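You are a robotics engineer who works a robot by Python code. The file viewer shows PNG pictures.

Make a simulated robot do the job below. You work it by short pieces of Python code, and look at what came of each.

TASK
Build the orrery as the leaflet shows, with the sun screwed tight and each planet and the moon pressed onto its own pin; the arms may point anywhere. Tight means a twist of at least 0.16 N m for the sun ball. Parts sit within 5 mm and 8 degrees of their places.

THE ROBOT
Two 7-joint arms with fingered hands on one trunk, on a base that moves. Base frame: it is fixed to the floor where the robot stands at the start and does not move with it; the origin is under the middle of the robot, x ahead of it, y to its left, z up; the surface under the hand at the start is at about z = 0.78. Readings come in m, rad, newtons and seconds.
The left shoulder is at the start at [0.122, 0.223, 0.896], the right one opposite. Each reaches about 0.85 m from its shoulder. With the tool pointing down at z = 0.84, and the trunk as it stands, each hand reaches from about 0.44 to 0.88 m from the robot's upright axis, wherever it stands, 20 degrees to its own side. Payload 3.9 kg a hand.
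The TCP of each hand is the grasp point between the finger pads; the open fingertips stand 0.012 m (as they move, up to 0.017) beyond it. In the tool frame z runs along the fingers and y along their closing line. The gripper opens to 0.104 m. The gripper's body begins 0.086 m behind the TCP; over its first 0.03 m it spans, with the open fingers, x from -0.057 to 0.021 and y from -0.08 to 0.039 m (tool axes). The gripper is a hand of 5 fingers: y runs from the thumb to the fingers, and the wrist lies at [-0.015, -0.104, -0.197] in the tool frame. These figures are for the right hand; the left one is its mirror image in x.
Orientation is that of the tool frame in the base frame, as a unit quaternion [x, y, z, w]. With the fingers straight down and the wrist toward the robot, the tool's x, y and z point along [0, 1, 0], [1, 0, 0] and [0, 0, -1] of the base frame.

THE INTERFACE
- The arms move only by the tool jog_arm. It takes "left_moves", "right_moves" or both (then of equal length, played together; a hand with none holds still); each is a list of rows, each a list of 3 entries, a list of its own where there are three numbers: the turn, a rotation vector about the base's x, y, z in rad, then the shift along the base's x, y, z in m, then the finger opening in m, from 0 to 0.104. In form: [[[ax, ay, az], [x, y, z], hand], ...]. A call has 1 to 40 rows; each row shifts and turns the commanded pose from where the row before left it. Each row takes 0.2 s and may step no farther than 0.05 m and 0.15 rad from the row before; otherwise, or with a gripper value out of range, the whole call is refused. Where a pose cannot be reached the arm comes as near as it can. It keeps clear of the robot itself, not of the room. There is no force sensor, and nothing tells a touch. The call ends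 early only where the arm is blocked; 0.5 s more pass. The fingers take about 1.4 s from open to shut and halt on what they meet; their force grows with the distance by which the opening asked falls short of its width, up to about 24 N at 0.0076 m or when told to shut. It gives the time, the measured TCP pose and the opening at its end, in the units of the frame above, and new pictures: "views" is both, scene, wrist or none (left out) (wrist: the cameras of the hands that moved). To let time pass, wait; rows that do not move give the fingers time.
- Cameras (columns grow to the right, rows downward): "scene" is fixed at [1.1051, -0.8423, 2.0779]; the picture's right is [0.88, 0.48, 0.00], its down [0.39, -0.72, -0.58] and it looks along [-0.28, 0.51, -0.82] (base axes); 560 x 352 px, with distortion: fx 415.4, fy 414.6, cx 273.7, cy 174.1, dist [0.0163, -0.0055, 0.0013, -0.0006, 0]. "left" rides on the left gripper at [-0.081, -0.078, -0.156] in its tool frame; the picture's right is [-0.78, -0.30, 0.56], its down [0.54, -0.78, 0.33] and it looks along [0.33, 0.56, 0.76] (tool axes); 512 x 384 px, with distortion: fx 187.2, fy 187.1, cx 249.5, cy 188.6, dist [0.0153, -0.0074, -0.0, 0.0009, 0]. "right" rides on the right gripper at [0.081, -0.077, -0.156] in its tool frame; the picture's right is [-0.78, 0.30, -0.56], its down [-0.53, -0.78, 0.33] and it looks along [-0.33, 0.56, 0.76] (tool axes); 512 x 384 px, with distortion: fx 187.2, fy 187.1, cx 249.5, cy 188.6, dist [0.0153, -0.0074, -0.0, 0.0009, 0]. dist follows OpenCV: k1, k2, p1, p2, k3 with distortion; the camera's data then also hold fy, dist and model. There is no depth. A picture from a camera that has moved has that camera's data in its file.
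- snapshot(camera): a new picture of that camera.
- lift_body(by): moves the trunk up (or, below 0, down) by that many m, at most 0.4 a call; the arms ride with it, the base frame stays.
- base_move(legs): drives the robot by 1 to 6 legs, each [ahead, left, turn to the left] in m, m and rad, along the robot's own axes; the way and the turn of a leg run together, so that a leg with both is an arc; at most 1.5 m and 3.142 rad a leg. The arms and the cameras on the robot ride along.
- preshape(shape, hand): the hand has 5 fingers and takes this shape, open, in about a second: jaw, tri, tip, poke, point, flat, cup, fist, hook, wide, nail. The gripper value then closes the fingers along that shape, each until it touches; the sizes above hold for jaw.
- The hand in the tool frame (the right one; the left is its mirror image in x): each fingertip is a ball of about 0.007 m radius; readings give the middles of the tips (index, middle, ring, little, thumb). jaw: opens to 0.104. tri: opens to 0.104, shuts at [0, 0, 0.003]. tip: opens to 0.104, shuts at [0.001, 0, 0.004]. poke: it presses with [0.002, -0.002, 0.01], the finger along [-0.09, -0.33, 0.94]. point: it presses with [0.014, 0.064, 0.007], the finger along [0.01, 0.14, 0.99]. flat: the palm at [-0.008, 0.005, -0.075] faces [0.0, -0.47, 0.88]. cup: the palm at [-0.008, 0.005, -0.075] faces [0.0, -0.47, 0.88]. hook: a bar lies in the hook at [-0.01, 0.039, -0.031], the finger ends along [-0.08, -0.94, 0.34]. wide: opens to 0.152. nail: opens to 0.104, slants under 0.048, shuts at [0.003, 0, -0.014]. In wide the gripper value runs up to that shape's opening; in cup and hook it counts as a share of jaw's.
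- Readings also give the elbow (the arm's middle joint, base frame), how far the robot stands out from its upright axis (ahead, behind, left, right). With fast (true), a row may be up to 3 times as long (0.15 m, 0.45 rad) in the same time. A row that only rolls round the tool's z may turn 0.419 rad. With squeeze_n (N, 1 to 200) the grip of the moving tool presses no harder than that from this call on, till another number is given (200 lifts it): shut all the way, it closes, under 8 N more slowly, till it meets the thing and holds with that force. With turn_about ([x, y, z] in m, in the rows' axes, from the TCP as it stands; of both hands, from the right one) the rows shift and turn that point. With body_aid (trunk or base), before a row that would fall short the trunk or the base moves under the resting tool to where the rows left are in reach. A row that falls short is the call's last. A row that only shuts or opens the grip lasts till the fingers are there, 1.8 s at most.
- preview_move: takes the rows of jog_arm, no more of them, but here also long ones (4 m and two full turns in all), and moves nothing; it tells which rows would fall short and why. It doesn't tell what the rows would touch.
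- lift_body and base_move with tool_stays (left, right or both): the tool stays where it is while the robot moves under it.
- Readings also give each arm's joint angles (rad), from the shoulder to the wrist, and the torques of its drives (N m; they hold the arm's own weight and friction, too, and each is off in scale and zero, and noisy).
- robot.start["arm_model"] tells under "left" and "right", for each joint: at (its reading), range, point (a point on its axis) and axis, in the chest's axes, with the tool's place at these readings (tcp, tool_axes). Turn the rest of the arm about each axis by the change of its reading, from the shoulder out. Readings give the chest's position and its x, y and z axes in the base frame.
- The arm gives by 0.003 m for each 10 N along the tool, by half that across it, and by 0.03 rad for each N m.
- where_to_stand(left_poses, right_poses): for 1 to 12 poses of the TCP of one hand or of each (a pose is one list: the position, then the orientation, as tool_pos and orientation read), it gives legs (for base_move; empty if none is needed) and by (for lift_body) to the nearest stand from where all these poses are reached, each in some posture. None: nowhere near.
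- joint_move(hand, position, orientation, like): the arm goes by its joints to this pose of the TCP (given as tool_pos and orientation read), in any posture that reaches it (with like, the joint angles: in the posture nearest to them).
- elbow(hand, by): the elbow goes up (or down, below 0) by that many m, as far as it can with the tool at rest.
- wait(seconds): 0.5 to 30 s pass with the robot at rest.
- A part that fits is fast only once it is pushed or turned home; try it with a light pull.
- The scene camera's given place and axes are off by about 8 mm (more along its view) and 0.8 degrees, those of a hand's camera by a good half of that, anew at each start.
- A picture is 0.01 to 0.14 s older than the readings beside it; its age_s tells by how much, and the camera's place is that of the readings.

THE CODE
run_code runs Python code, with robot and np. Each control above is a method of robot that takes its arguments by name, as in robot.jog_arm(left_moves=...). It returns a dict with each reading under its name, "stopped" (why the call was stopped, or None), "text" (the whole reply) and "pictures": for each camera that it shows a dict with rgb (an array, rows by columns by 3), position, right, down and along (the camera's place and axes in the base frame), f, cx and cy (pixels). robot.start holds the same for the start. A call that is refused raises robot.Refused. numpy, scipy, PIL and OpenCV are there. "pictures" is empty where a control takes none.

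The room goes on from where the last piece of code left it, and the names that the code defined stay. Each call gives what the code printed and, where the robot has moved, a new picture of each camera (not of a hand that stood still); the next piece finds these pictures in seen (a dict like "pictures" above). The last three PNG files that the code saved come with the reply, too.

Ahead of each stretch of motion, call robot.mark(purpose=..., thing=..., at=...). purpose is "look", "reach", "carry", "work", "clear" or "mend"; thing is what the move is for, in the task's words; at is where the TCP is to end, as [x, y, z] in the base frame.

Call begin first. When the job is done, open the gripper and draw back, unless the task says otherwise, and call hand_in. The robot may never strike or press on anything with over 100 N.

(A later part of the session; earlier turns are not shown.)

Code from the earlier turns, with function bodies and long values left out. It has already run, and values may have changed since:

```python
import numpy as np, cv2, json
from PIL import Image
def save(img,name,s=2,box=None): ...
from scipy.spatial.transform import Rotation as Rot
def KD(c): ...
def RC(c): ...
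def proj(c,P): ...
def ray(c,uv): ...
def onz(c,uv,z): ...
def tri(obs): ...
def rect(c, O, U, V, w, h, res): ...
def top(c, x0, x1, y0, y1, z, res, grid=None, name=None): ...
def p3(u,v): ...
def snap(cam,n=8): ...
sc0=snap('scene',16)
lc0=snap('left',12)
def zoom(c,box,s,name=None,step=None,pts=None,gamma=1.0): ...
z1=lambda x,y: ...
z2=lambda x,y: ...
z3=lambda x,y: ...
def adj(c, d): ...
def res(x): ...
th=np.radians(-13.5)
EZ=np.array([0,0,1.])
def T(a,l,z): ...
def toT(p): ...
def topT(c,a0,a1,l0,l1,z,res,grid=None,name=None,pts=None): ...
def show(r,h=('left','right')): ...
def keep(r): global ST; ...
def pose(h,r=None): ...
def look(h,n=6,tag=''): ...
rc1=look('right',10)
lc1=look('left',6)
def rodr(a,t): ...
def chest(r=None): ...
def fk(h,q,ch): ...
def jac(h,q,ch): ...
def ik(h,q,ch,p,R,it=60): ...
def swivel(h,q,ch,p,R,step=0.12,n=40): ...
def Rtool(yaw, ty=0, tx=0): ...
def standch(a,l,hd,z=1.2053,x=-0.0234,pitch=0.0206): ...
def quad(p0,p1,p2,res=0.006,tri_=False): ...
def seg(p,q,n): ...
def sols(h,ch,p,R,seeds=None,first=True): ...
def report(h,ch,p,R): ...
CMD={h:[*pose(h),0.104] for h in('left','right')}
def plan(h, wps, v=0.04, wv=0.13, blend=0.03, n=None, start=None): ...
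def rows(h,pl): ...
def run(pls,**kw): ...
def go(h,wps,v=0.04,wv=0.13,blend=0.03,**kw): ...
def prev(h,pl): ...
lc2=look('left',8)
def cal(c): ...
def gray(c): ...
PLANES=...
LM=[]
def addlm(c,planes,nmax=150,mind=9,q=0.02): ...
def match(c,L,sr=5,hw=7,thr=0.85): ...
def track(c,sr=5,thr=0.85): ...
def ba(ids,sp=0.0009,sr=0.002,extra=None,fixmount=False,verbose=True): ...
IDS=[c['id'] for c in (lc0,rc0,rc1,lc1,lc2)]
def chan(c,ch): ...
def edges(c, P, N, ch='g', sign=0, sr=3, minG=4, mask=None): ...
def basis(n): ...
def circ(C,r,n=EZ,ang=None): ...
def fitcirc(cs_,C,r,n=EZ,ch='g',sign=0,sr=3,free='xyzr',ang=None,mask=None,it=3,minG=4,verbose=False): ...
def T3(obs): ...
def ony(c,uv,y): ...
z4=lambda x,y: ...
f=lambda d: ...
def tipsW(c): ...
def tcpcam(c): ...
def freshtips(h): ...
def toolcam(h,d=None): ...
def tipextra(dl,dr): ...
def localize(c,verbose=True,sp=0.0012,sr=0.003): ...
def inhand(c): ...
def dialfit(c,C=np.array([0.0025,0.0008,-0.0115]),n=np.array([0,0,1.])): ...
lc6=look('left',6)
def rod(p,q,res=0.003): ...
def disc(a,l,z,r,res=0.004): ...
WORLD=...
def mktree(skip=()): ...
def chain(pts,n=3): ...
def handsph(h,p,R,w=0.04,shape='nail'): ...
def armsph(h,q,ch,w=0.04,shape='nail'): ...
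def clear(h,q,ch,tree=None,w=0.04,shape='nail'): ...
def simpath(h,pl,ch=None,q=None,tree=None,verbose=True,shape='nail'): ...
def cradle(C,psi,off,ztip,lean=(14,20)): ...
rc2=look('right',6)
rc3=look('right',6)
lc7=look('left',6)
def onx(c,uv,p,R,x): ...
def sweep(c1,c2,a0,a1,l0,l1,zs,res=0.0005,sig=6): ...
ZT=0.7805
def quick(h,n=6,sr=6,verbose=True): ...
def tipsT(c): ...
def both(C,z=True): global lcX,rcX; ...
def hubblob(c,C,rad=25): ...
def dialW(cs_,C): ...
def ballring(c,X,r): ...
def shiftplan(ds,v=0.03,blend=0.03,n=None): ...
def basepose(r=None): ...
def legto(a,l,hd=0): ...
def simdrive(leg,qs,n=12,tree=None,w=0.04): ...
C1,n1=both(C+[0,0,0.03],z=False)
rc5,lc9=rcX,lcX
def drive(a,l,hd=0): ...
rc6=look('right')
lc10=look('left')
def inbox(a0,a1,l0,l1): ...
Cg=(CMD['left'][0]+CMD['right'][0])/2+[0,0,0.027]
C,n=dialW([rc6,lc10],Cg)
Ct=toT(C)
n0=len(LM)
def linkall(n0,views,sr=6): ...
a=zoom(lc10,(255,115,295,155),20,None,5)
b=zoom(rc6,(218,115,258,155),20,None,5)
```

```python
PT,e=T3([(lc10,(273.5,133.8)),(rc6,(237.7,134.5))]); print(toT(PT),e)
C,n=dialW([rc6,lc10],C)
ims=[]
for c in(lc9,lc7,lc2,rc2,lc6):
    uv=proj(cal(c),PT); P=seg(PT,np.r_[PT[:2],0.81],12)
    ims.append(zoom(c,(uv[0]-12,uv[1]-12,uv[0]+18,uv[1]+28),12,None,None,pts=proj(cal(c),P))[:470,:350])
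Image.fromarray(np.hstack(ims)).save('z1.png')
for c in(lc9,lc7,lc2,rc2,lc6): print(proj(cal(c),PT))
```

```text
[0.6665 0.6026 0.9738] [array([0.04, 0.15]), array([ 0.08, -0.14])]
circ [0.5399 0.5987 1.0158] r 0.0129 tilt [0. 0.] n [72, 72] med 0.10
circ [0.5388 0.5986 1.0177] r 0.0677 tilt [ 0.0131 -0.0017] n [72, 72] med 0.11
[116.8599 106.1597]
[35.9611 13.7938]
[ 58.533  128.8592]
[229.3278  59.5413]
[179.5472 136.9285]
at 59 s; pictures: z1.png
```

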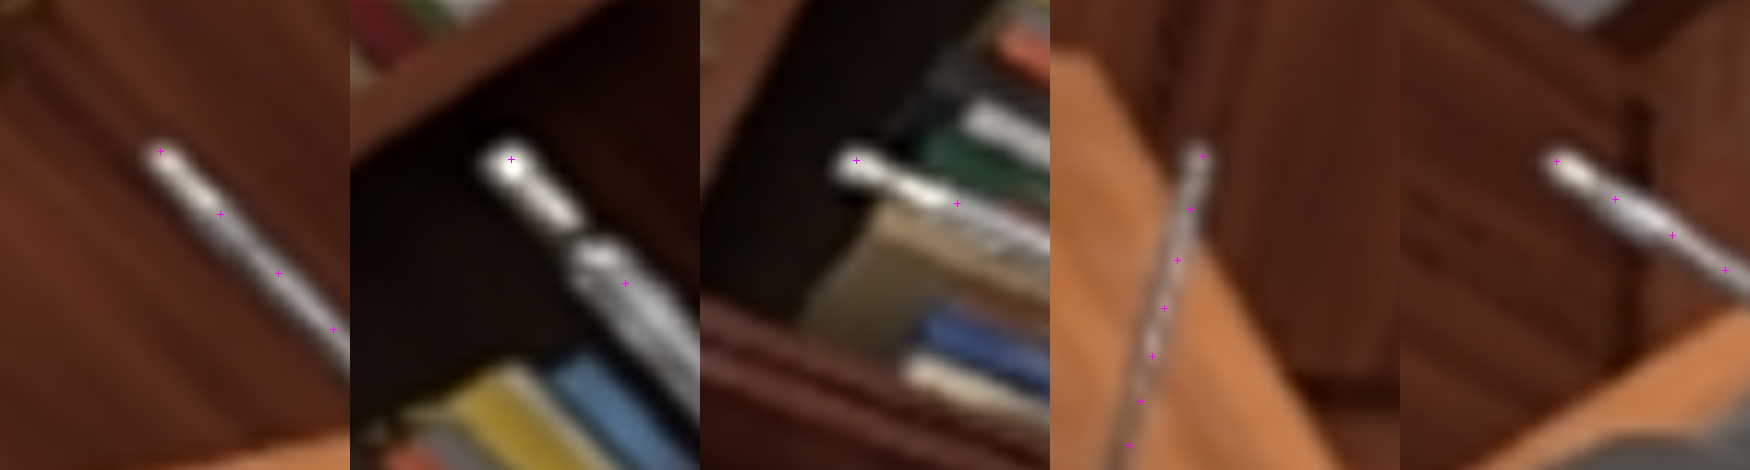

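```python
PT,e=T3([(lc10,(273.5,133.8)),(rc6,(237.7,134.5)),(lc9,(116.6,106.6)),(lc7,(35.7,14.0)),(lc2,(58.3,129.3)),(rc2,(228.8,59.7)),(lc6,(179.7,137.5))]); print(toT(PT),e)
for L in LM:
    if L['pl']=='dial': L['on']=False
WORLD['post']=rod((0.666,0.602,0.81),(0.666,0.602,0.976)); WORLD['base']=np.vstack([disc(0.666,0.602,0.811,0.076),disc(0.666,0.602,0.796,0.084)]); OT=mktree()
d=np.r_[PT[:2],0.9835]-(C+T(0.0003,0,0)); print(toT(d))
pls=shiftplan([d*[0.9,0.9,0.5],d],v=0.02,blend=0.01)
r=run(pls)
C,n=both(C+d,z=False); print('dial - tip',toT(C-PT))
ims=[]
for c in(lcX,rcX):
    uv=proj(cal(c),C); ims.append(zoom(c,(uv[0]-20,uv[1]-20,uv[0]+20,uv[1]+20),18,None,5,pts=proj(cal(c),np.array([C,PT])))[:700,:700])
Image.fromarray(np.hstack(ims)).save('z1.png')
```

```text
[0.6654 0.6026 0.9738] [array([0.23, 0.7 ]), array([-0.29,  0.33]), array([ 0.08, -0.11]), array([-0.14,  0.11]), array([ 0.07, -0.05]), array([ 0.22, -0.18]), array([-0.18, -0.21])]
[ 0.1263  0.004  -0.0342]
left T [0.6539 0.6655 0.9589] err mm [2.  6.5 2.8] rot [-0.004  0.002  0.006] w 0.0302 J [1.426, 0.951, -1.58, 1.944, 0.888, -0.948, 1.435] elb [0.359 0.976 1.17 ]
right T [0.6744 0.5425 0.9565] err mm [ 1.8  3.9 -1.1] rot [ 0.002 -0.001  0.002] w 0.0192 J [1.196, 0.298, -1.244, 1.614, 0.707, -1.288, 1.204] elb [0.455 0.196 1.092]
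["left joints allow a turn about the tool's z of: [0.524, -2.094]", "right joints allow a turn about the tool's z of: [1.92, -2.269]"]
t 61.7 chest [0.2308, 0.4548, 1.2062]
few 0
few 1
circ [0.6624 0.6039 0.9847] r 0.0125 tilt [0. 0.] n [72, 72] med 0.27
circ [0.6632 0.6042 0.984 ] r 0.0677 tilt [0.0224 0.001 ] n [72, 72] med 0.25
0.0302 [[ 0.0125  0.0638 -0.0111]
 [-0.0319  0.0586 -0.0111]] [0.065  0.0667]
0.0192 [[ 0.0256 -0.0593 -0.0144]
 [-0.0076 -0.065  -0.0132]] [0.0646 0.0654]
dial - tip [-0.0022  0.0015  0.0102]
at 62 s; pictures: scene, right, left, z1.png
```

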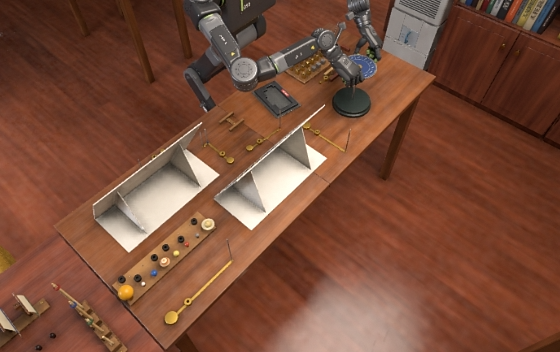

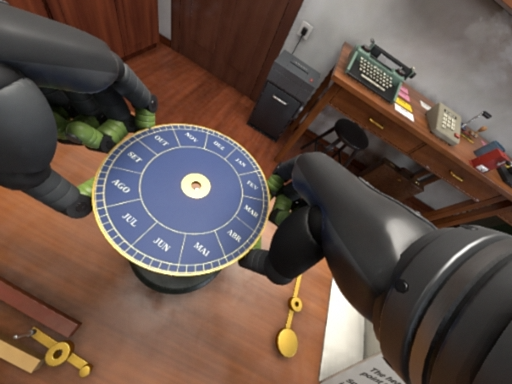

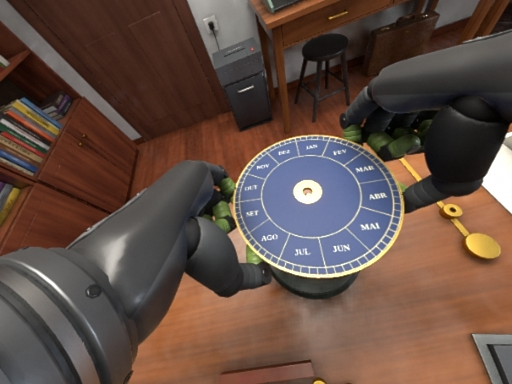

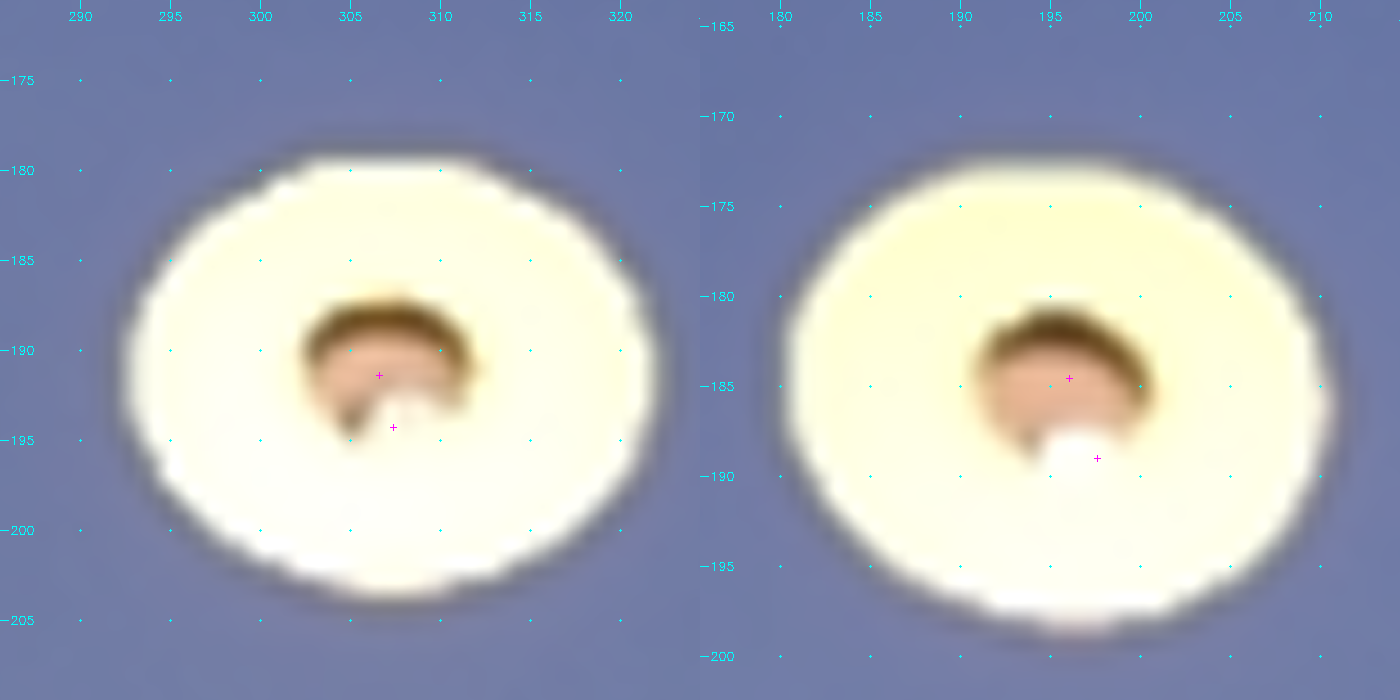

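```python
ds=[]
for c,uh,ut in((lcX,(307.1,191.2),(308,194.6)),(rcX,(195.5,184.9),(196.4,189.7))):
    dd=onz(cal(c),ut,0.9738)-onz(cal(c),uh,0.984); print(toT(dd)); ds.append(dd)
d=np.mean(ds,0); d[2]=0
pls=shiftplan([d],n=1)
for h in pls: pls[h]+=plan(h,[(pls[h][-1][0]-[0,0,0.03],None,None)],n=6,start=pls[h][-1])
r=run(pls)
C0_=C; C,n=both(C+d-[0,0,0.03]); print('dial - tip',toT(C-PT))
```

```text
[ 0.0016 -0.0014 -0.0102]
[ 0.0016 -0.0012 -0.0102]
left T [0.6542 0.6604 0.9304] err mm [0.7 2.7 4.3] rot [-0.005  0.001  0.007] w 0.03 J [1.36, 0.93, -1.588, 1.915, 0.812, -0.909, 1.464] elb [0.363 0.971 1.155]
right T [0.6755 0.5398 0.928 ] err mm [1.3 2.5 0.4] rot [ 0.002 -0.001  0.002] w 0.0193 J [1.148, 0.3, -1.26, 1.585, 0.665, -1.234, 1.199] elb [0.449 0.19  1.076]
["left joints allow a turn about the tool's z of: [0.524, -2.094]", "right joints allow a turn about the tool's z of: [1.92, -2.094]"]
t 63.6 chest [0.2307, 0.455, 1.2062]
few 0
few 0
circ [0.6663 0.6026 0.9537] r 0.0126 tilt [0. 0.] n [69, 70] med 0.24
circ [0.6646 0.6024 0.9546] r 0.0677 tilt [-0.004 -0.001] n [72, 72] med 0.28
0.03 [[ 0.012   0.0635 -0.0114]
 [-0.0324  0.0582 -0.0114]] [0.0646 0.0666]
0.0193 [[ 0.028  -0.06   -0.0134]
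 [-0.0051 -0.0656 -0.0121]] [0.0662 0.0658]
dial - tip [-0.0007 -0.0002 -0.0192]
at 64 s; pictures: scene, right, left, z1.png
```

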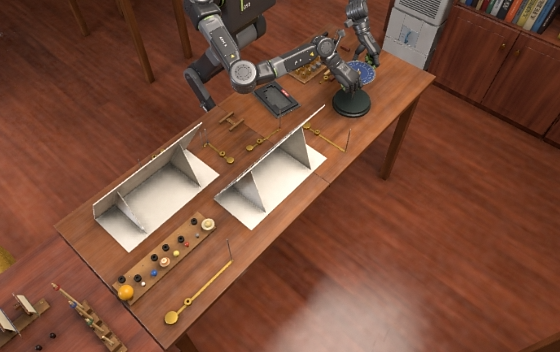

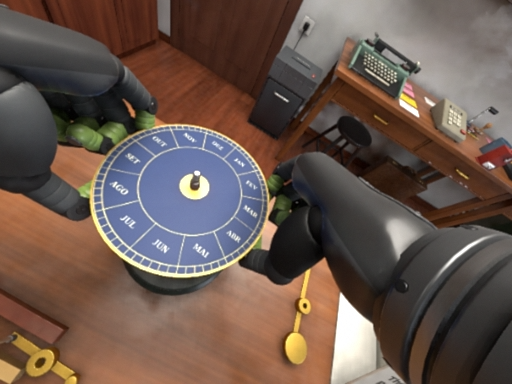

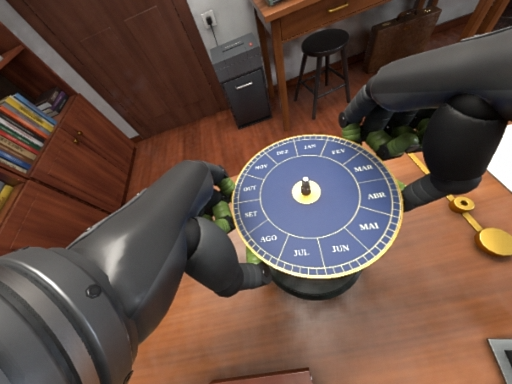

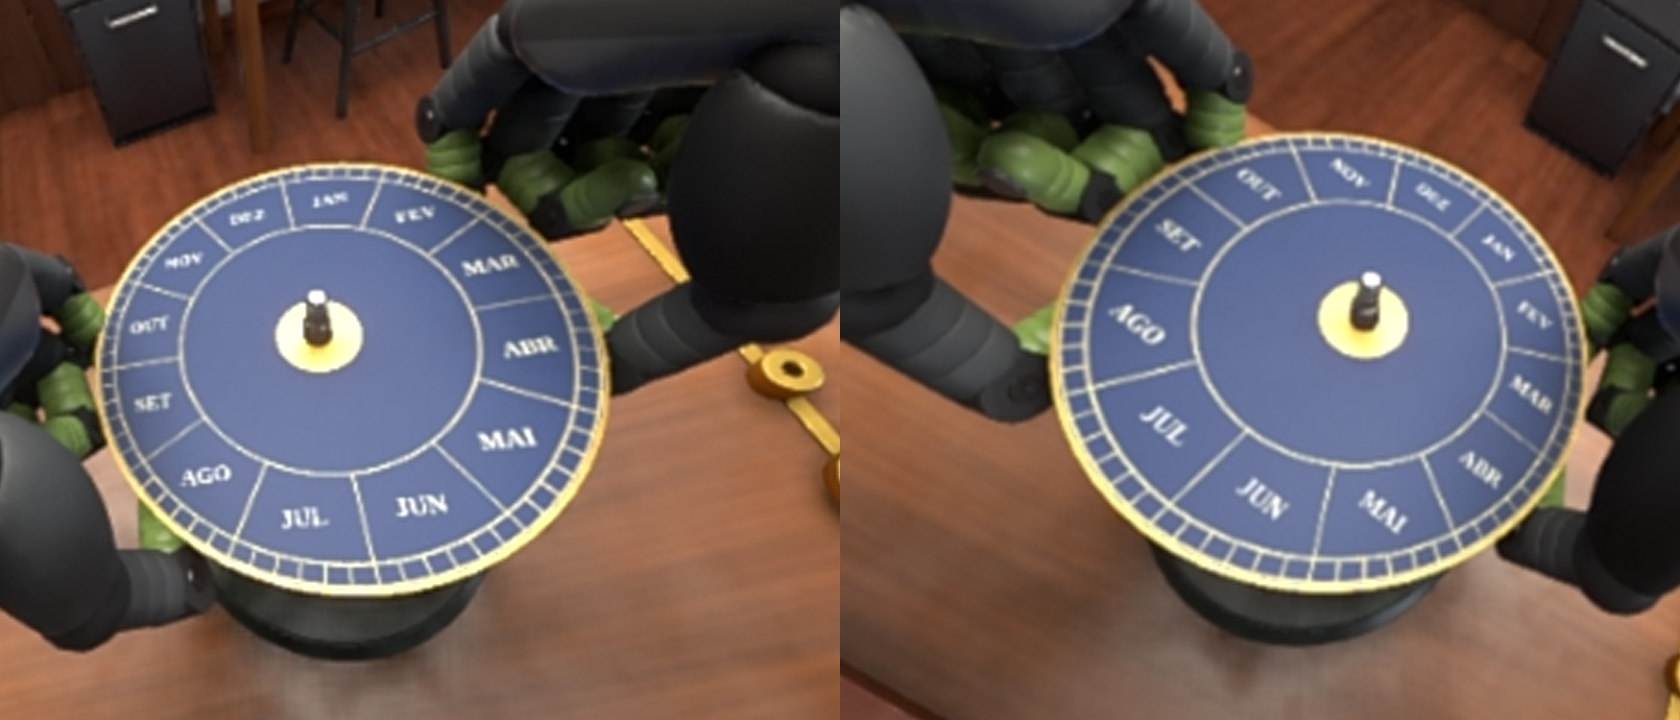

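```python
p,e=T3([(sc0,(351.9,98.4)),(lc2,(132,160.7))]); print(toT(p))
ims=[]
for c in(lc7,rc5):
    B0=np.r_[PT[:2],0.809]; uv=proj(cal(c),B0)
    ims.append(zoom(c,(uv[0]-45,uv[1]-35,uv[0]+45,uv[1]+35),9,None,None,pts=proj(cal(c),np.r_[circ(B0,0.075)[0][::3],B0[None],circ(np.r_[PT[:2],ZT],0.082)[0][::3]]),gamma=0.7)[:620,:800])
Image.fromarray(np.hstack(ims)).save('z2.png')
r=run(shiftplan([[0,0,-0.116]],v=0.014))
C,n=both(C-[0,0,0.116]); print('dial - tip',toT(C-PT))
```

```text
[0.6603 0.5963 0.8152]
left T [0.6547 0.6609 0.8127] err mm [1.2 3.2 2.6] rot [-0.004  0.002  0.006] w 0.0294 J [1.147, 0.846, -1.651, 1.735, 0.541, -0.723, 1.59] elb [0.366 0.952 1.104]
right T [0.6774 0.5411 0.8093] err mm [ 3.2  3.8 -2.3] rot [ 0.002 -0.001  0.002] w 0.0193 J [0.99, 0.265, -1.356, 1.403, 0.508, -0.997, 1.223] elb [0.425 0.208 1.029]
["left joints allow a turn about the tool's z of: [6.283, -2.618]", "right joints allow a turn about the tool's z of: [1.571, -0.698]"]
t 66.1 chest [0.233, 0.4554, 1.2055]
few 0
few 0
circ [0.6654 0.6031 0.8331] r 0.0128 tilt [0. 0.] n [67, 72] med 0.31
circ [0.6629 0.603  0.8368] r 0.0677 tilt [-0.0174 -0.0125] n [70, 56] med 0.30
0.0294 [[ 0.0151  0.0627 -0.0122]
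 [-0.029   0.0578 -0.0108]] [0.0645 0.0646]
0.0193 [[ 0.0279 -0.0603 -0.0128]
 [-0.0072 -0.0657 -0.0135]] [0.0665 0.0661]
dial - tip [-0.0025  0.0003 -0.137 ]
at 66 s; pictures: scene, right, left, z2.png, z1.png
```

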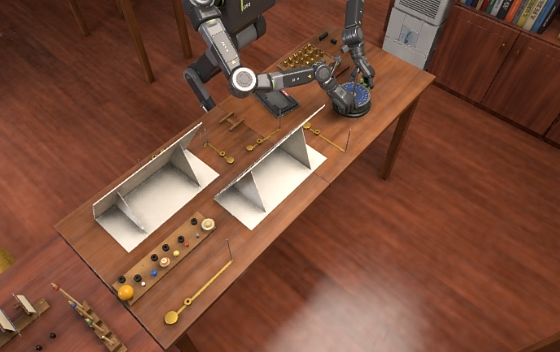

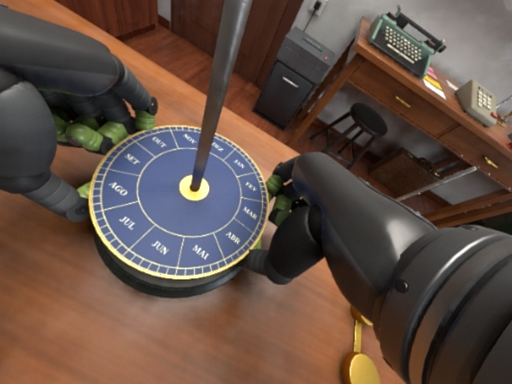

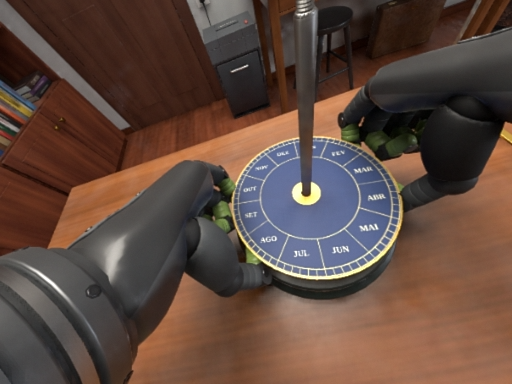

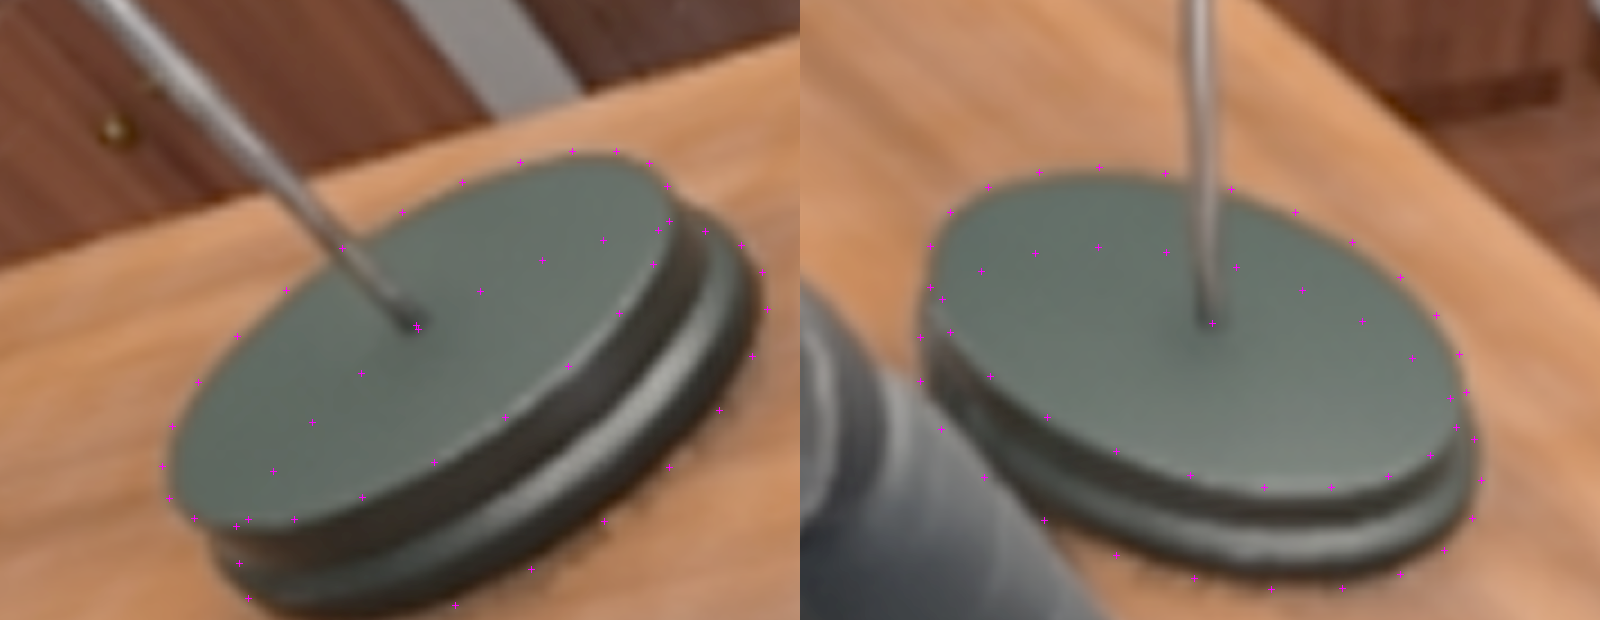

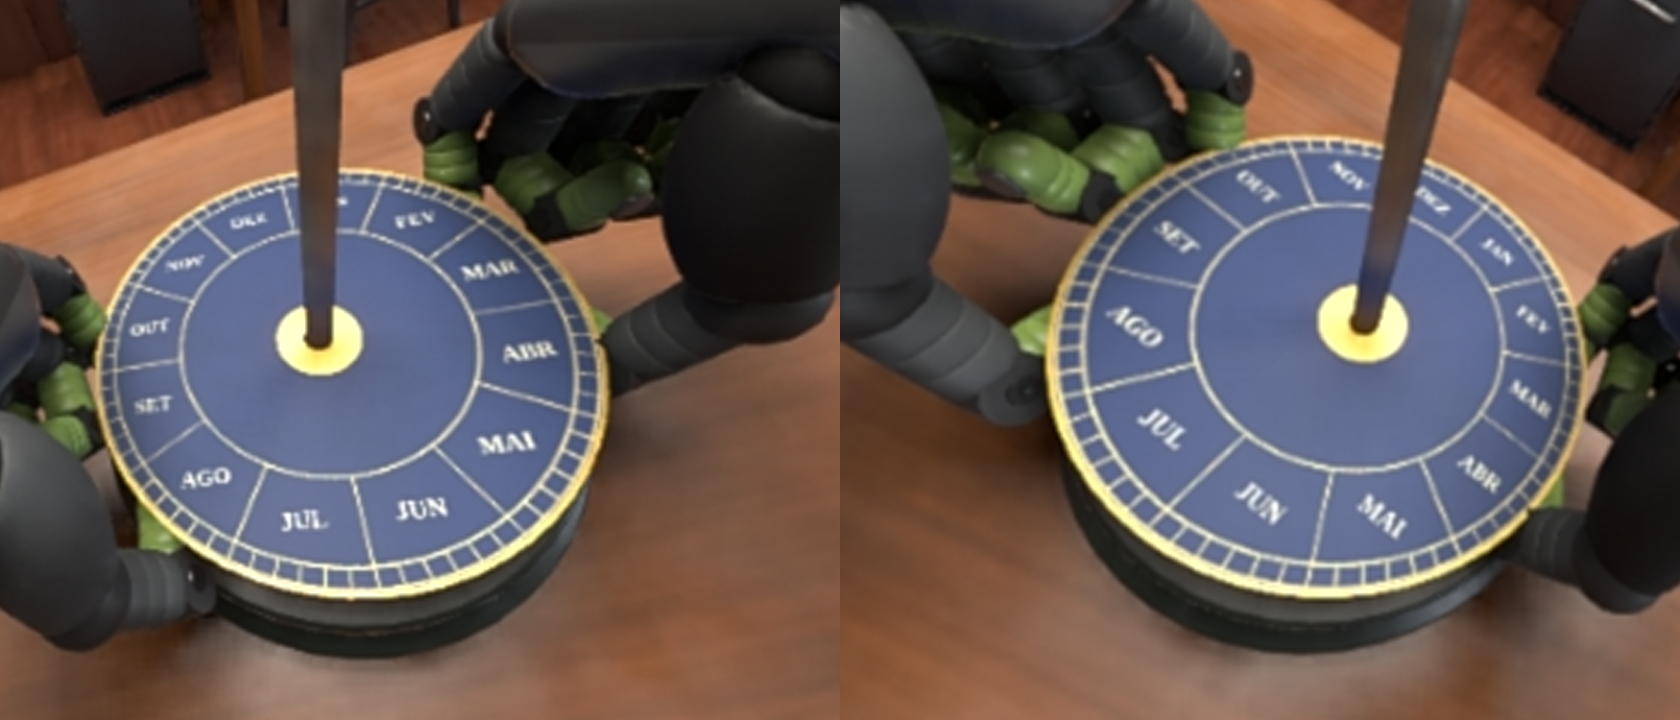

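```python
robot.mark(purpose='clear',thing='dial',at=(CMD['right'][0]+[0,0,0.05]).tolist())
u=CMD['right'][0]-CMD['left'][0]; u[2]=0; u/=np.linalg.norm(u)
pls=shiftplan([[0,0,-0.004]],n=1)
for h,sg in(('right',1),('left',-1)):
    p=pls[h][-1][0]; R=CMD[h][1]; w=CMD[h][2]
    pls[h]+=[(p+sg*u*s,R,w) for s in(0.004,0.009,0.014,0.02,0.028)]
    pls[h]+=plan(h,[(p+sg*u*0.04+[0,0,0.04],None,None)],n=2,start=pls[h][-1])
r=run(pls)
rc7=look('right'); lc11=look('left')
C,n=dialW([rc7,lc11],np.r_[PT[:2],0.8115])
c=cal(rc1); SP={}
for i,uv in enumerate([z4(945,406),z4(1042,454),z4(1087,519),z4(1134,560)]): print(toT(onz(c,uv,0.799)))
for uv in[z2(798,429),z2(706,554),z2(599,611),z2(520,682),z2(403,825),z2(292,834)]: print(toT(onz(cal(sc0),uv,0.797)))
print('A',toT(onz(c,z4(1270,378),0.793)),toT(onz(cal(sc0),z2(754,990),0.793)),toT(onz(cal(sc0),z2(638,1100),0.791)))
```

```text
left T [0.6481 0.7023 0.8505] err mm [1.3 5.2 4.4] rot [-0.004  0.002  0.006] w 0.0301 J [1.213, 0.981, -1.646, 1.819, 0.665, -0.707, 1.48] elb [0.34  0.981 1.131]
right T [0.6833 0.4995 0.8453] err mm [ 2.3  1.6 -2.3] rot [ 0.002 -0.001  0.002] w 0.0192 J [1.038, 0.384, -1.325, 1.511, 0.604, -1.028, 1.171] elb [0.428 0.17  1.048]
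["left joints allow a turn about the tool's z of: [0.524, -2.443]", "right joints allow a turn about the tool's z of: [1.92, -0.698]"]
t 68.3 chest [0.2323, 0.4559, 1.2058]
circ [0.6649 0.6032 0.8114] r 0.0127 tilt [0. 0.] n [69, 70] med 0.24
circ [0.6641 0.6031 0.8123] r 0.0677 tilt [-0.0024  0.0048] n [71, 71] med 0.29
[ 0.5985 -0.2272  0.799 ]
[ 0.6163 -0.3009  0.799 ]
[ 0.6024 -0.3547  0.799 ]
[ 0.6018 -0.4008  0.799 ]
[ 0.5989 -0.2268  0.797 ]
[ 0.6175 -0.3007  0.797 ]
[ 0.603  -0.3535  0.797 ]
[ 0.6041 -0.4006  0.797 ]
[ 0.62   -0.4786  0.797 ]
[ 0.5868 -0.5143  0.797 ]
A [ 0.7925 -0.4234  0.793 ] [ 0.7913 -0.4218  0.793 ] [ 0.7899 -0.4855  0.791 ]
at 68 s; pictures: scene, right, left
```

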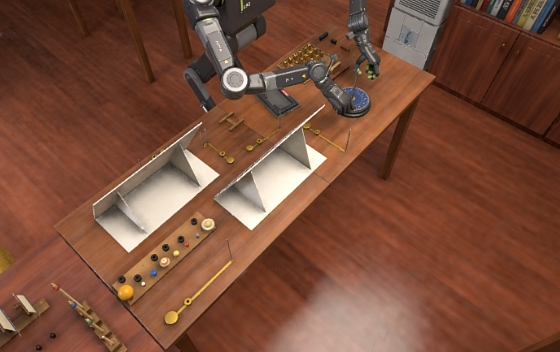

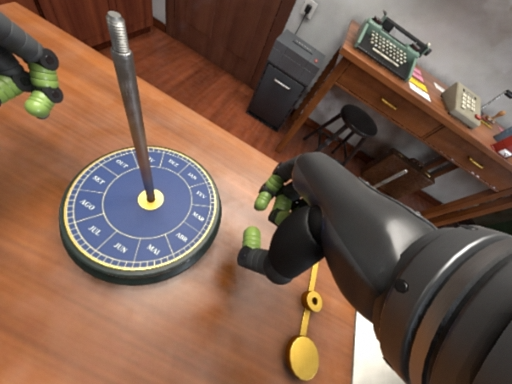

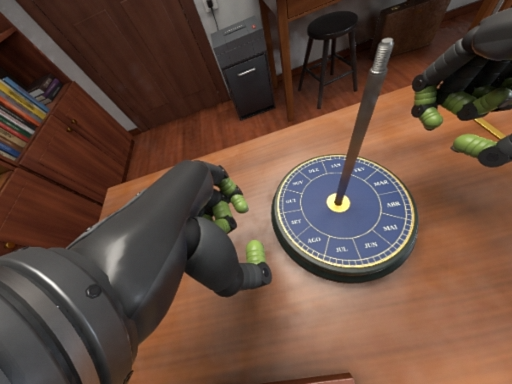

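```python
PLANES['dial2']=(np.r_[PT[:2],0.812],EZ,lambda t:(np.hypot(t[0]-0.6648,t[1]-0.603)<0.066)&(np.hypot(t[0]-0.6648,t[1]-0.603)>0.025))
n0=len(LM); print(addlm(lc11,['dial2'],70,mind=6,q=0.01),addlm(rc7,['dial2'],70,mind=6,q=0.01))
linkall(n0,[rc7,lc11]); 
for L in LM[n0:]:
    if len(L['obs'])<2: L['on']=False
print(sum(L['on'] for L in LM[n0:]))
IDS+=[rc7['id'],lc11['id']]; ba([rc7['id'],lc11['id']],fixmount=True)
X=np.array([L['X'] for L in LM[n0:] if L['on']]); print(np.percentile(X[:,2],[5,25,50,75,95]))
for L in LM[n0:]:
    if L['on'] and abs(L['X'][2]-np.median(X[:,2]))>0.0008: L['on']=False
    L['good']=L['on']
C,n=dialW([rc7,lc11],np.r_[PT[:2],0.8115])
a=zoom(lc11,(350,25,410,105),10,None,10); b=zoom(rc7,(90,0,150,80),10,None,10); Image.fromarray(np.hstack([a,b])).save('z1.png')
```

```text
57 62
100
mount L [-2.9 -4.5 -0.5  3.9 -1.7 -0.8] R [-1.7  0.1 -3.4 -2.9  4.7 16.6] it 5
37 right 100 med 0.02 [ 0.4 -0.7 -0.4  0.8 -0.1  0.9]
38 left 100 med 0.02 [ 0.3  0.7  0.4 -0.7  0.5 -0.2]
[0.8117 0.8119 0.812  0.8122 0.8124]
circ [0.6655 0.6035 0.8119] r 0.0127 tilt [0. 0.] n [69, 69] med 0.10
circ [0.6647 0.6034 0.8129] r 0.0677 tilt [-0.003   0.0004] n [71, 70] med 0.11
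at 68 s; pictures: z1.png
```

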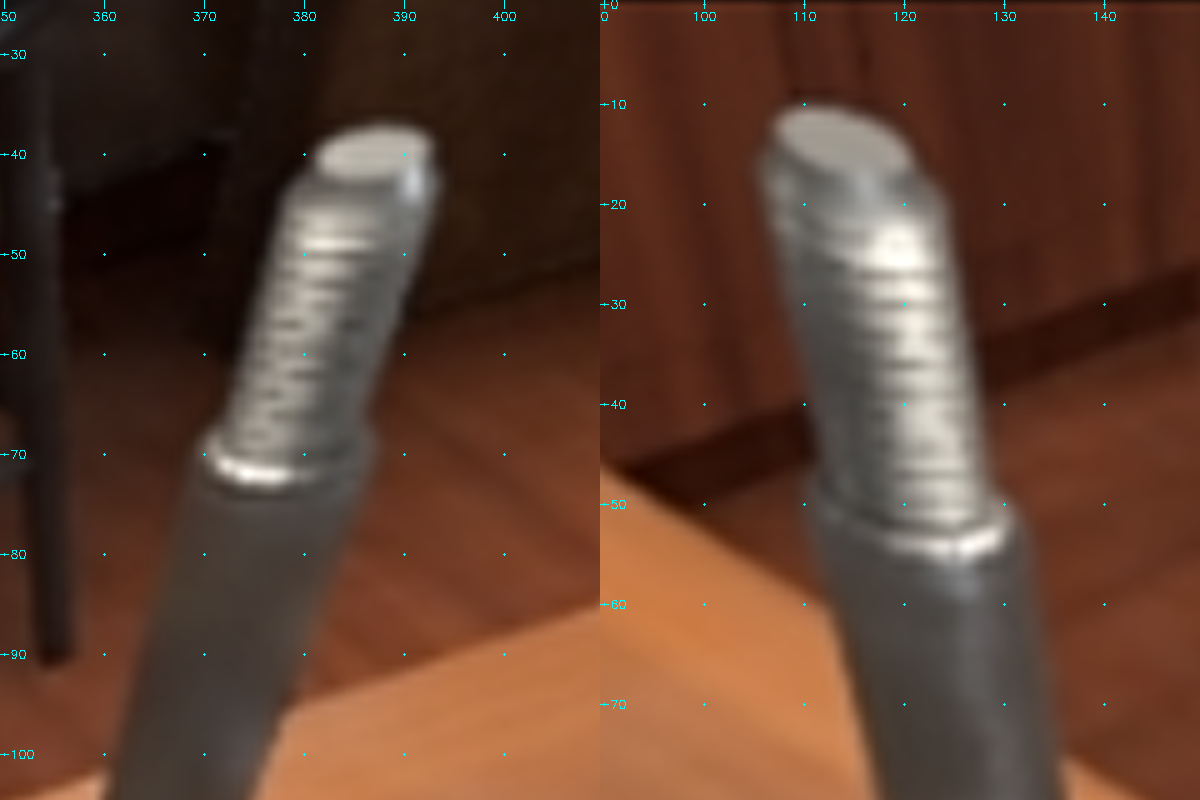

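```python
PT2,e=T3([(lc11,(386.9,39.7)),(rc7,(113.8,13.6))]); print('tip',toT(PT2),e)
p,e=T3([(lc11,(378.3,69.5)),(rc7,(120.8,50.7))]); print('shoulder',toT(p),e)
def radius_at(c,X,uvs):
    cc=cal(c); d=ray(cc,np.array(uvs)); v=X-cc['position']; o=[]
    for k in d: nn=np.cross(k,EZ); nn/=np.linalg.norm(nn); o.append(v@nn)
    return o
print(radius_at(rc7,PT2,[(108.7,30),(125.3,30),(114.5,70),(133.8,70)]),radius_at(lc11,PT2,[(375.3,55),(390,55),(364.5,90),(380.3,90)]))
PT=PT2
ZTR=0.787
SPC={1:(0.5987,-0.227),2:(0.617,-0.3008),3:(0.6027,-0.354),4:(0.603,-0.4007),5:(0.620,-0.4786),6:(0.587,-0.5143)}
BALL={}
for nm,uv,z,r_ in(('saturn',z2(895,449),0.806,0.024),('mercury',z2(821,527),0.803,0.007),('mars',z2(747,589),0.803,0.009),('venus',z2(673,651),0.805,0.010),('jupiter',z2(593,713),0.81,0.017),('earth',z2(518,790),0.805,0.011),('moon',z2(442,866),0.802,0.007),('sun',z2(320,926),0.828,0.025)):
    t=toT(onz(cal(sc0),uv,z)); BALL[nm]=(t,r_); print(nm,t)
def sph(c,r,n=150):
    i=np.arange(n)+.5; ph=np.arccos(1-2*i/n); t=np.pi*(1+5**.5)*i
    return c+r*np.c_[np.cos(t)*np.sin(ph),np.sin(t)*np.sin(ph),np.cos(ph)]
for nm,(t,r_) in BALL.items(): WORLD[nm]=sph(T(*t),r_) if nm!='saturn' else np.vstack([sph(T(*t),0.014),disc(*t,0.024)])
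for k,(a,l) in SPC.items(): WORLD['sp%d'%k]=disc(a,l,0.80,0.011)
OT=mktree()
def rep(h,ch,p,R,skip=(),w=0.04,shape='tip',step=4):
    tr=mktree(skip); qs=sols(h,ch,p,R)
    if not qs: print('  unreachable'); return
    for q in qs[::step]: print('   ',np.round(q,2),np.round(toT(fk(h,q,ch)[2][3]),2),' '.join('%s:%d'%(k,v*1000) for k,v in clear(h,q,ch,tr,w,shape).items() if v<0.05))
ch=standch(0.14,-0.2,0)
for yw in(-70,-90): print('L sp1',yw); rep('left',ch,T(*SPC[1],0.798),Rtool(yw),['sp1'])
print('L sp2'); rep('left',ch,T(*SPC[2],0.798),Rtool(-80),['sp2'])
for a0 in(0.14,0.17): print('R A',a0); rep('right',standch(a0,-0.2,0),T(0.792,-0.423,0.792),Rtool(0))
```

```text
tip [0.666  0.6034 0.975 ] [array([-0.01, -0.28]), array([-0.05,  0.33])]
shoulder [0.6658 0.6033 0.9622] [array([-0.04, -0.28]), array([-0.08,  0.33])]
[np.float64(0.002752374483249265), np.float64(-0.002887246619626487), np.float64(0.004082536838734671), np.float64(-0.003592003063982256)] [np.float64(0.00284543297888614), np.float64(-0.003159478288876), np.float64(0.0033674692641047052), np.float64(-0.004117092168799812)]
saturn [ 0.6465 -0.2049  0.806 ]
mercury [ 0.65  -0.256  0.803]
mars [ 0.6486 -0.3008  0.803 ]
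venus [ 0.6482 -0.3447  0.805 ]
jupiter [ 0.6473 -0.3894  0.81  ]
earth [ 0.6489 -0.4347  0.805 ]
moon [ 0.6506 -0.4789  0.802 ]
sun [ 0.6461 -0.5315  0.828 ]
L sp1 -70
    [ 1.71  0.11 -2.51  1.47  2.76 -0.05 -0.93] [0.48 0.05 1.23] fore:29 wrist:48 tips:25 curl:16 body:37 roll:37 cam:27
    [ 1.69  0.13 -2.48  1.47  2.32 -0.07 -0.52] [0.48 0.05 1.22] fore:28 wrist:48 tips:25 curl:16 body:37 roll:37 cam:27
    [ 1.64  0.18 -2.39  1.47  1.88 -0.14 -0.15] [0.48 0.07 1.21] fore:26 wrist:48 tips:25 curl:16 body:37 roll:37 cam:27
    [ 1.47  0.31 -2.09  1.47  1.52 -0.36 -0.03] [0.47 0.11 1.16] fore:13 wrist:48 tips:25 curl:16 body:37 roll:37 cam:27
    [ 1.21  0.39 -1.69  1.47  1.31 -0.64 -0.12] [0.44 0.13 1.09] fore:2 wrist:48 tips:25 curl:16 body:37 roll:37 cam:27
    [ 0.94  0.37 -1.29  1.47  1.13 -0.89 -0.25] [0.41 0.13 1.02] fore:0 wrist:48 tips:25 curl:16 body:37 roll:37 cam:27
    [ 0.7   0.25 -0.9   1.47  0.92 -1.14 -0.43] [0.37 0.09 0.96] fore:-11 wrist:48 tips:25 curl:16 body:37 roll:37 cam:27
    [ 0.51  0.04 -0.54  1.47  0.68 -1.35 -0.65] [0.32 0.03 0.92] upper:13 fore:-38 wrist:48 tips:25 curl:16 body:37 roll:37 cam:27
    [ 0.41 -0.22 -0.21  1.47  0.4  -1.51 -0.91] [ 0.29 -0.05  0.92] upper:37 fore:-42 wrist:48 tips:25 curl:16 body:37 roll:37 cam:27
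L sp1 -90
    [ 1.6   0.16 -2.36  1.3   2.76 -0.4  -1.32] [0.48 0.06 1.2 ] fore:27 wrist:17 tips:17 curl:21 body:38 roll:22 cam:36
    [ 1.49  0.25 -2.14  1.3   2.31 -0.49 -1.03] [0.47 0.09 1.16] fore:27 wrist:17 tips:17 curl:21 body:38 roll:22 cam:36
    [ 1.32  0.32 -1.83  1.3   1.91 -0.66 -0.84] [0.46 0.11 1.11] fore:21 wrist:17 tips:17 curl:21 body:38 roll:22 cam:36
    [ 1.09  0.34 -1.46  1.3   1.58 -0.89 -0.79] [0.43 0.11 1.06] fore:12 wrist:17 tips:17 curl:21 body:38 roll:22 cam:36
    [ 0.86  0.27 -1.06  1.3   1.29 -1.14 -0.83] [0.4  0.09 1.  ] fore:5 wrist:17 tips:17 curl:21 body:38 roll:22 cam:36
    [ 0.67  0.11 -0.68  1.3   1.   -1.38 -0.94] [0.37 0.05 0.95] upper:38 fore:-17 wrist:17 tips:17 curl:21 body:38 roll:22 cam:36
    [ 0.55 -0.11 -0.33  1.3   0.68 -1.58 -1.12] [ 0.34 -0.02  0.93] upper:11 fore:-36 wrist:17 tips:17 curl:21 body:38 roll:22 cam:36
    [ 0.51 -0.35 -0.    1.3   0.33 -1.7  -1.35] [ 0.32 -0.09  0.94] upper:30 fore:-41 wrist:17 tips:17 curl:21 body:38 roll:22 cam:36
L sp2
    [ 1.6  -0.06 -2.41  1.15  2.81 -0.3  -1.07] [ 0.48 -0.01  1.19] fore:42 tips:10 curl:15
    [ 1.52  0.02 -2.23  1.15  2.34 -0.37 -0.76] [0.48 0.01 1.17] fore:34 tips:10 curl:15
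    [ 1.38  0.1  -1.96  1.15  1.9  -0.52 -0.55] [0.47 0.04 1.13] fore:15 tips:10 curl:15
    [ 1.18  0.14 -1.61  1.15  1.53 -0.73 -0.5 ] [0.45 0.05 1.07] upper:35 fore:-16 tips:10 curl:15
    [ 0.96  0.11 -1.22  1.15  1.22 -0.97 -0.56] [0.42 0.04 1.02] upper:24 fore:-26 tips:10 curl:15
    [ 0.77 -0.01 -0.83  1.15  0.92 -1.19 -0.69] [0.39 0.   0.97] upper:0 fore:-37 tips:10 curl:15
    [ 0.63 -0.2  -0.46  1.15  0.61 -1.36 -0.88] [ 0.35 -0.05  0.95] upper:6 fore:-38 tips:10 curl:15
R A 0.14
    [ 1.59  0.31 -2.54  0.97  1.41 -0.31  1.14] [ 0.47 -0.51  1.19] curl:34
    [ 1.43  0.44 -2.1   0.97  1.16 -0.51  0.99] [ 0.45 -0.55  1.15] fore:49 curl:34
    [ 1.24  0.49 -1.64  0.97  0.95 -0.68  0.82] [ 0.43 -0.56  1.1 ] fore:37 curl:34
    [ 1.03  0.46 -1.18  0.97  0.73 -0.83  0.63] [ 0.41 -0.55  1.05] fore:25 curl:34
    [ 0.86  0.35 -0.73  0.97  0.49 -0.95  0.41] [ 0.4  -0.52  1.01] upper:32 fore:7 curl:34
    [ 0.76  0.18 -0.3   0.97  0.23 -1.03  0.17] [ 0.39 -0.47  0.98] upper:-5 fore:-28 curl:34
    [ 0.74 -0.03  0.11  0.97 -0.04 -1.05 -0.09] [ 0.39 -0.42  0.97] upper:-13 fore:-39 curl:34
    [ 0.81 -0.22  0.53  0.97 -0.31 -1.01 -0.35] [ 0.39 -0.36  0.99] upper:-12 fore:-40 curl:34
    [ 0.95 -0.37  0.97  0.97 -0.56 -0.92 -0.58] [ 0.41 -0.32  1.03] upper:-7 fore:-42 curl:34
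R A 0.17
    [ 1.64  0.36 -2.56  1.17  1.06 -0.34  1.49] [ 0.49 -0.53  1.2 ] curl:34
    [ 1.47  0.51 -2.14  1.17  0.98 -0.54  1.21] [ 0.47 -0.57  1.16] curl:34
    [ 1.25  0.58 -1.69  1.17  0.85 -0.72  0.98] [ 0.45 -0.59  1.11] curl:34
    [ 1.01  0.56 -1.23  1.17  0.69 -0.87  0.76] [ 0.43 -0.58  1.05] fore:46 curl:34
    [ 0.8   0.45 -0.79  1.17  0.5  -1.    0.52] [ 0.41 -0.55  1.  ] fore:29 curl:34
    [ 0.67  0.26 -0.38  1.17  0.27 -1.09  0.26] [ 0.39 -0.5   0.96] upper:1 fore:-7 curl:34
    [ 0.63  0.02  0.02  1.17  0.03 -1.13 -0.03] [ 0.39 -0.43  0.95] upper:-27 fore:-38 curl:34
    [ 0.68 -0.21  0.41  1.17 -0.22 -1.1  -0.32] [ 0.4  -0.36  0.96] upper:-27 fore:-40 curl:34
at 68 s; pictures: none, as the robot has not moved
```

```python
WORLD['post']=rod((0.666,0.6034,0.81),(0.666,0.6034,0.976)); OT=mktree()
def RF(x,y,z,stand=None):
    # robot frame -> base frame
    if stand is None: p,h0=basepose()
    else: p,h0=T(stand[0],stand[1],0),th+np.radians(stand[2] if len(stand)>2 else 0)
    return p+rodr([0,0,1],h0)@np.array([x,y,z])
def simtrip(plR,plL,stand,after,skip=(),qs=None,shape='tip'):
    qs=qs or {}
    q={'right':simpath('right',plR,q=qs.get('right'),shape=shape) if plR else np.array(ST['right_joint angles']),'left':simpath('left',plL,q=qs.get('left'),shape=shape) if plL else np.array(ST['left_joint angles'])}
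    ch=simdrive(legto(*stand),q,n=25); out={}
    for h,wps in after.items():
        p,R,_,_=fk(h,q[h],ch); out[h]=simpath(h,plan(h,wps,start=(p,R,0.034)),ch=ch,q=q[h],tree=mktree(skip),shape=shape)
    return ch,q,out
for yw in(70,90):
  for l0 in(-0.05,-0.1):
    print('---',yw,l0)
    plR=plan('right',[(CMD['right'][0]+T(-0.03,-0.02,0.17),None,None),(RF(0.47,-0.227-l0,1.11),Rtool(yw),0.034)])
    plL=plan('left',[(CMD['left'][0]+[0,0,0.12],None,None),(RF(0.50,0.25,1.10),Rtool(-45),0.034)])
    simtrip(plR,plL,(0.14,l0),{'right':[(T(0.6,-0.227,0.95),None,None),(T(*SPC[1],0.798),None,None)]},['sp1'])
```

```text
--- 70 -0.05
sim right 15 err 0.0000 lim 0.57(j6) tips:50 [ 1.41  0.86 -0.98  1.69  1.76 -1.43 -0.39] [0.383 0.039 1.175]
sim left 12 err 0.0000 lim 0.56(j4) tips:45 [ 1.75  1.06 -1.5   1.71  1.76 -1.13 -0.13] [0.332 0.997 1.234]
drive right  tcp [ 0.61  -0.227  1.11 ]
drive left tips:89 tcp [0.64 0.2  1.1 ]
sim right 10 err 0.0000 lim 0.61(j6) fore:-41 wrist:46 tips:9 curl:17 thenar:61 body:47 roll:67 cam:-10 [ 0.85  0.84 -1.17  1.57  1.52 -0.87 -0.73] [ 0.334 -0.502  1.055]
--- 70 -0.1
sim right 15 err 0.0000 lim 0.60(j6) tips:50 [ 1.43  0.75 -1.01  1.71  1.7  -1.41 -0.28] [0.407 0.064 1.176]
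sim left 12 err 0.0000 lim 0.56(j4) tips:45 [ 1.75  1.06 -1.5   1.71  1.76 -1.13 -0.13] [0.332 0.997 1.234]
drive right upper:93 tcp [ 0.61  -0.227  1.11 ]
drive left tips:89 tcp [0.64 0.15 1.1 ]
sim right 10 err 0.0000 lim 0.63(j6) upper:76 fore:-37 wrist:46 tips:9 curl:17 thenar:61 body:47 roll:67 cam:-10 [ 0.88  0.74 -1.21  1.59  1.41 -0.86 -0.58] [ 0.354 -0.529  1.047]
--- 90 -0.05
sim right 18 err 0.0000 lim 0.42(j6) tips:50 [ 1.41  0.77 -0.97  1.53  1.9  -1.59 -0.77] [0.403 0.06  1.174]
sim left 12 err 0.0000 lim 0.56(j4) tips:45 [ 1.75  1.06 -1.5   1.71  1.76 -1.13 -0.13] [0.332 0.997 1.234]
drive right upper:93 tcp [ 0.61  -0.227  1.11 ]
drive left tips:89 tcp [0.64 0.2  1.1 ]
sim right 10 err 0.0000 lim 0.44(j6) upper:55 fore:-41 tips:18 curl:17 thenar:55 body:46 cam:12 [ 0.88  0.74 -1.12  1.4   1.68 -1.11 -1.17] [ 0.354 -0.48   1.048]
--- 90 -0.1
sim right 18 err 0.0000 lim 0.46(j6) tips:50 [ 1.43  0.67 -1.    1.54  1.85 -1.54 -0.67] [0.423 0.084 1.174]
sim left 12 err 0.0000 lim 0.56(j4) tips:45 [ 1.75  1.06 -1.5   1.71  1.76 -1.13 -0.13] [0.332 0.997 1.234]
drive right upper:85 fore:95 tcp [ 0.61  -0.227  1.11 ]
drive left tips:89 tcp [0.64 0.15 1.1 ]
sim right 10 err 0.0000 lim 0.49(j6) upper:49 fore:-39 tips:18 curl:17 thenar:55 body:46 cam:12 [ 0.9   0.66 -1.16  1.42  1.61 -1.08 -1.06] [ 0.371 -0.507  1.041]
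at 68 s; pictures: none, as the robot has not moved
```

```python
def pickq(h,ch,p,R,q3,skip=()):
    qs=sols(h,ch,p,R); i=int(np.argmin([abs(q[2]-q3) for q in qs])); return qs[i]
for l0 in(-0.05,-0.12):
  ch=standch(0.14,l0,0)
  for q3 in(-1.9,-2.2):
    print('---',l0,q3)
    pb=T(*SPC[1],0.798); qb=pickq('right',ch,pb,Rtool(90),q3); print(np.round(qb,2),toT(fk('right',qb,ch)[2][3]))
    qt=simpath('right',plan('right',[(T(0.6,-0.227,0.83),None,None),(T(0.635,-0.227,0.88),None,None),(T(0.635,-0.227,1.11),None,None)],start=(pb,Rtool(90),0.034),v=0.02),ch=ch,q=qb,tree=mktree(['sp1']),shape='tip')
    cha=standch(0.14,0.45,0); p,R,_,_=fk('right',qt,cha)
    qq=simpath('right',plan('right',[(PT+[0,0,0.1],Rtool(30),None),(PT+[0,0,0.01],None,None)],start=(p,R,0.022)),ch=cha,q=qt,tree=mktree(['post']),shape='tip')
    qq=simpath('right',plan('right',[(PT-[0,0,0.03],Rtool(30,0),None),(PT-[0,0,0.07],Rtool(30,24),None),(PT-[0,0,0.155],None,None)],start=(PT+[0,0,0.01],Rtool(30),0.022)),ch=cha,q=qq,tree=mktree(['base']),shape='tip')
```

```text
--- -0.05 -1.9
[ 1.63 -0.37  2.38  1.4   1.73  1.36  0.46] [ 0.4651 -0.1677  1.2027]
sim right 18 err 0.0001 lim 0.00(j2) fore:42 tips:17 curl:23 thenar:63 body:54 cam:35 [ 2.22 -0.4   2.31  1.39  1.39  1.72  0.86] [ 0.41  -0.159  1.376]
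sim right 13 err 0.1685 lim 0.00(j3) tips:67 [ 1.58 -0.4   2.57  0.03  0.41  0.91  2.96] [0.46  0.346 1.185]
sim right 8 err 0.2085 lim 0.00(j2) tips:74 curl:16 thenar:49 body:55 roll:75 cam:15 [ 1.2  -0.4   2.57  0.03  0.81  0.65  2.72] [0.43  0.346 1.072]
--- -0.05 -2.2
[ 1.63 -0.37  2.38  1.4   1.73  1.36  0.46] [ 0.4651 -0.1677  1.2027]
sim right 18 err 0.0001 lim 0.00(j2) fore:42 tips:17 curl:23 thenar:63 body:54 cam:35 [ 2.22 -0.4   2.31  1.39  1.39  1.72  0.86] [ 0.41  -0.159  1.376]
sim right 13 err 0.1685 lim 0.00(j3) tips:67 [ 1.58 -0.4   2.57  0.03  0.41  0.91  2.96] [0.46  0.346 1.185]
sim right 8 err 0.2085 lim 0.00(j2) tips:74 curl:16 thenar:49 body:55 roll:75 cam:15 [ 1.2  -0.4   2.57  0.03  0.81  0.65  2.72] [0.43  0.346 1.072]
--- -0.12 -1.9
[ 1.34  0.63 -1.86  1.41  2.08 -0.71 -1.15] [ 0.4199 -0.5203  1.132 ]
sim right 18 err 0.0001 lim 0.58(j5) upper:73 fore:0 tips:17 curl:23 thenar:63 body:54 cam:35 [ 1.88  0.65 -1.7   1.41  2.28 -1.21 -0.89] [ 0.417 -0.524  1.28 ]
sim right 12 err 0.0001 lim 0.18(j2)  [ 2.04 -0.22 -2.32  1.28  1.71 -0.54  1.04] [0.445 0.313 1.331]
sim right 8 err 0.0002 lim 0.17(j2) tips:10 curl:1 thenar:29 body:15 roll:52 cam:62 [ 1.49 -0.05 -2.22  1.03  1.77 -0.22  0.71] [0.477 0.262 1.16 ]
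--- -0.12 -2.2
[ 1.53  0.55 -2.19  1.41  2.46 -0.56 -1.35] [ 0.4401 -0.5007  1.1773]
sim right 18 err 0.0001 lim 0.26(j5) fore:26 tips:17 curl:23 thenar:63 body:54 cam:35 [ 2.11  0.58 -2.1   1.41  2.6  -1.07 -1.07] [ 0.405 -0.507  1.338]
sim right 12 err 0.0001 lim 0.00(j3)  [ 2.17 -0.37 -2.56  1.28  2.13 -0.34  0.88] [0.415 0.355 1.357]
sim right 8 err 0.0002 lim 0.00(j3) tips:10 curl:1 thenar:29 body:15 roll:52 cam:62 [ 1.52 -0.09 -2.3   1.03  1.94 -0.17  0.64] [0.478 0.27  1.171]
at 68 s; pictures: none, as the robot has not moved
```

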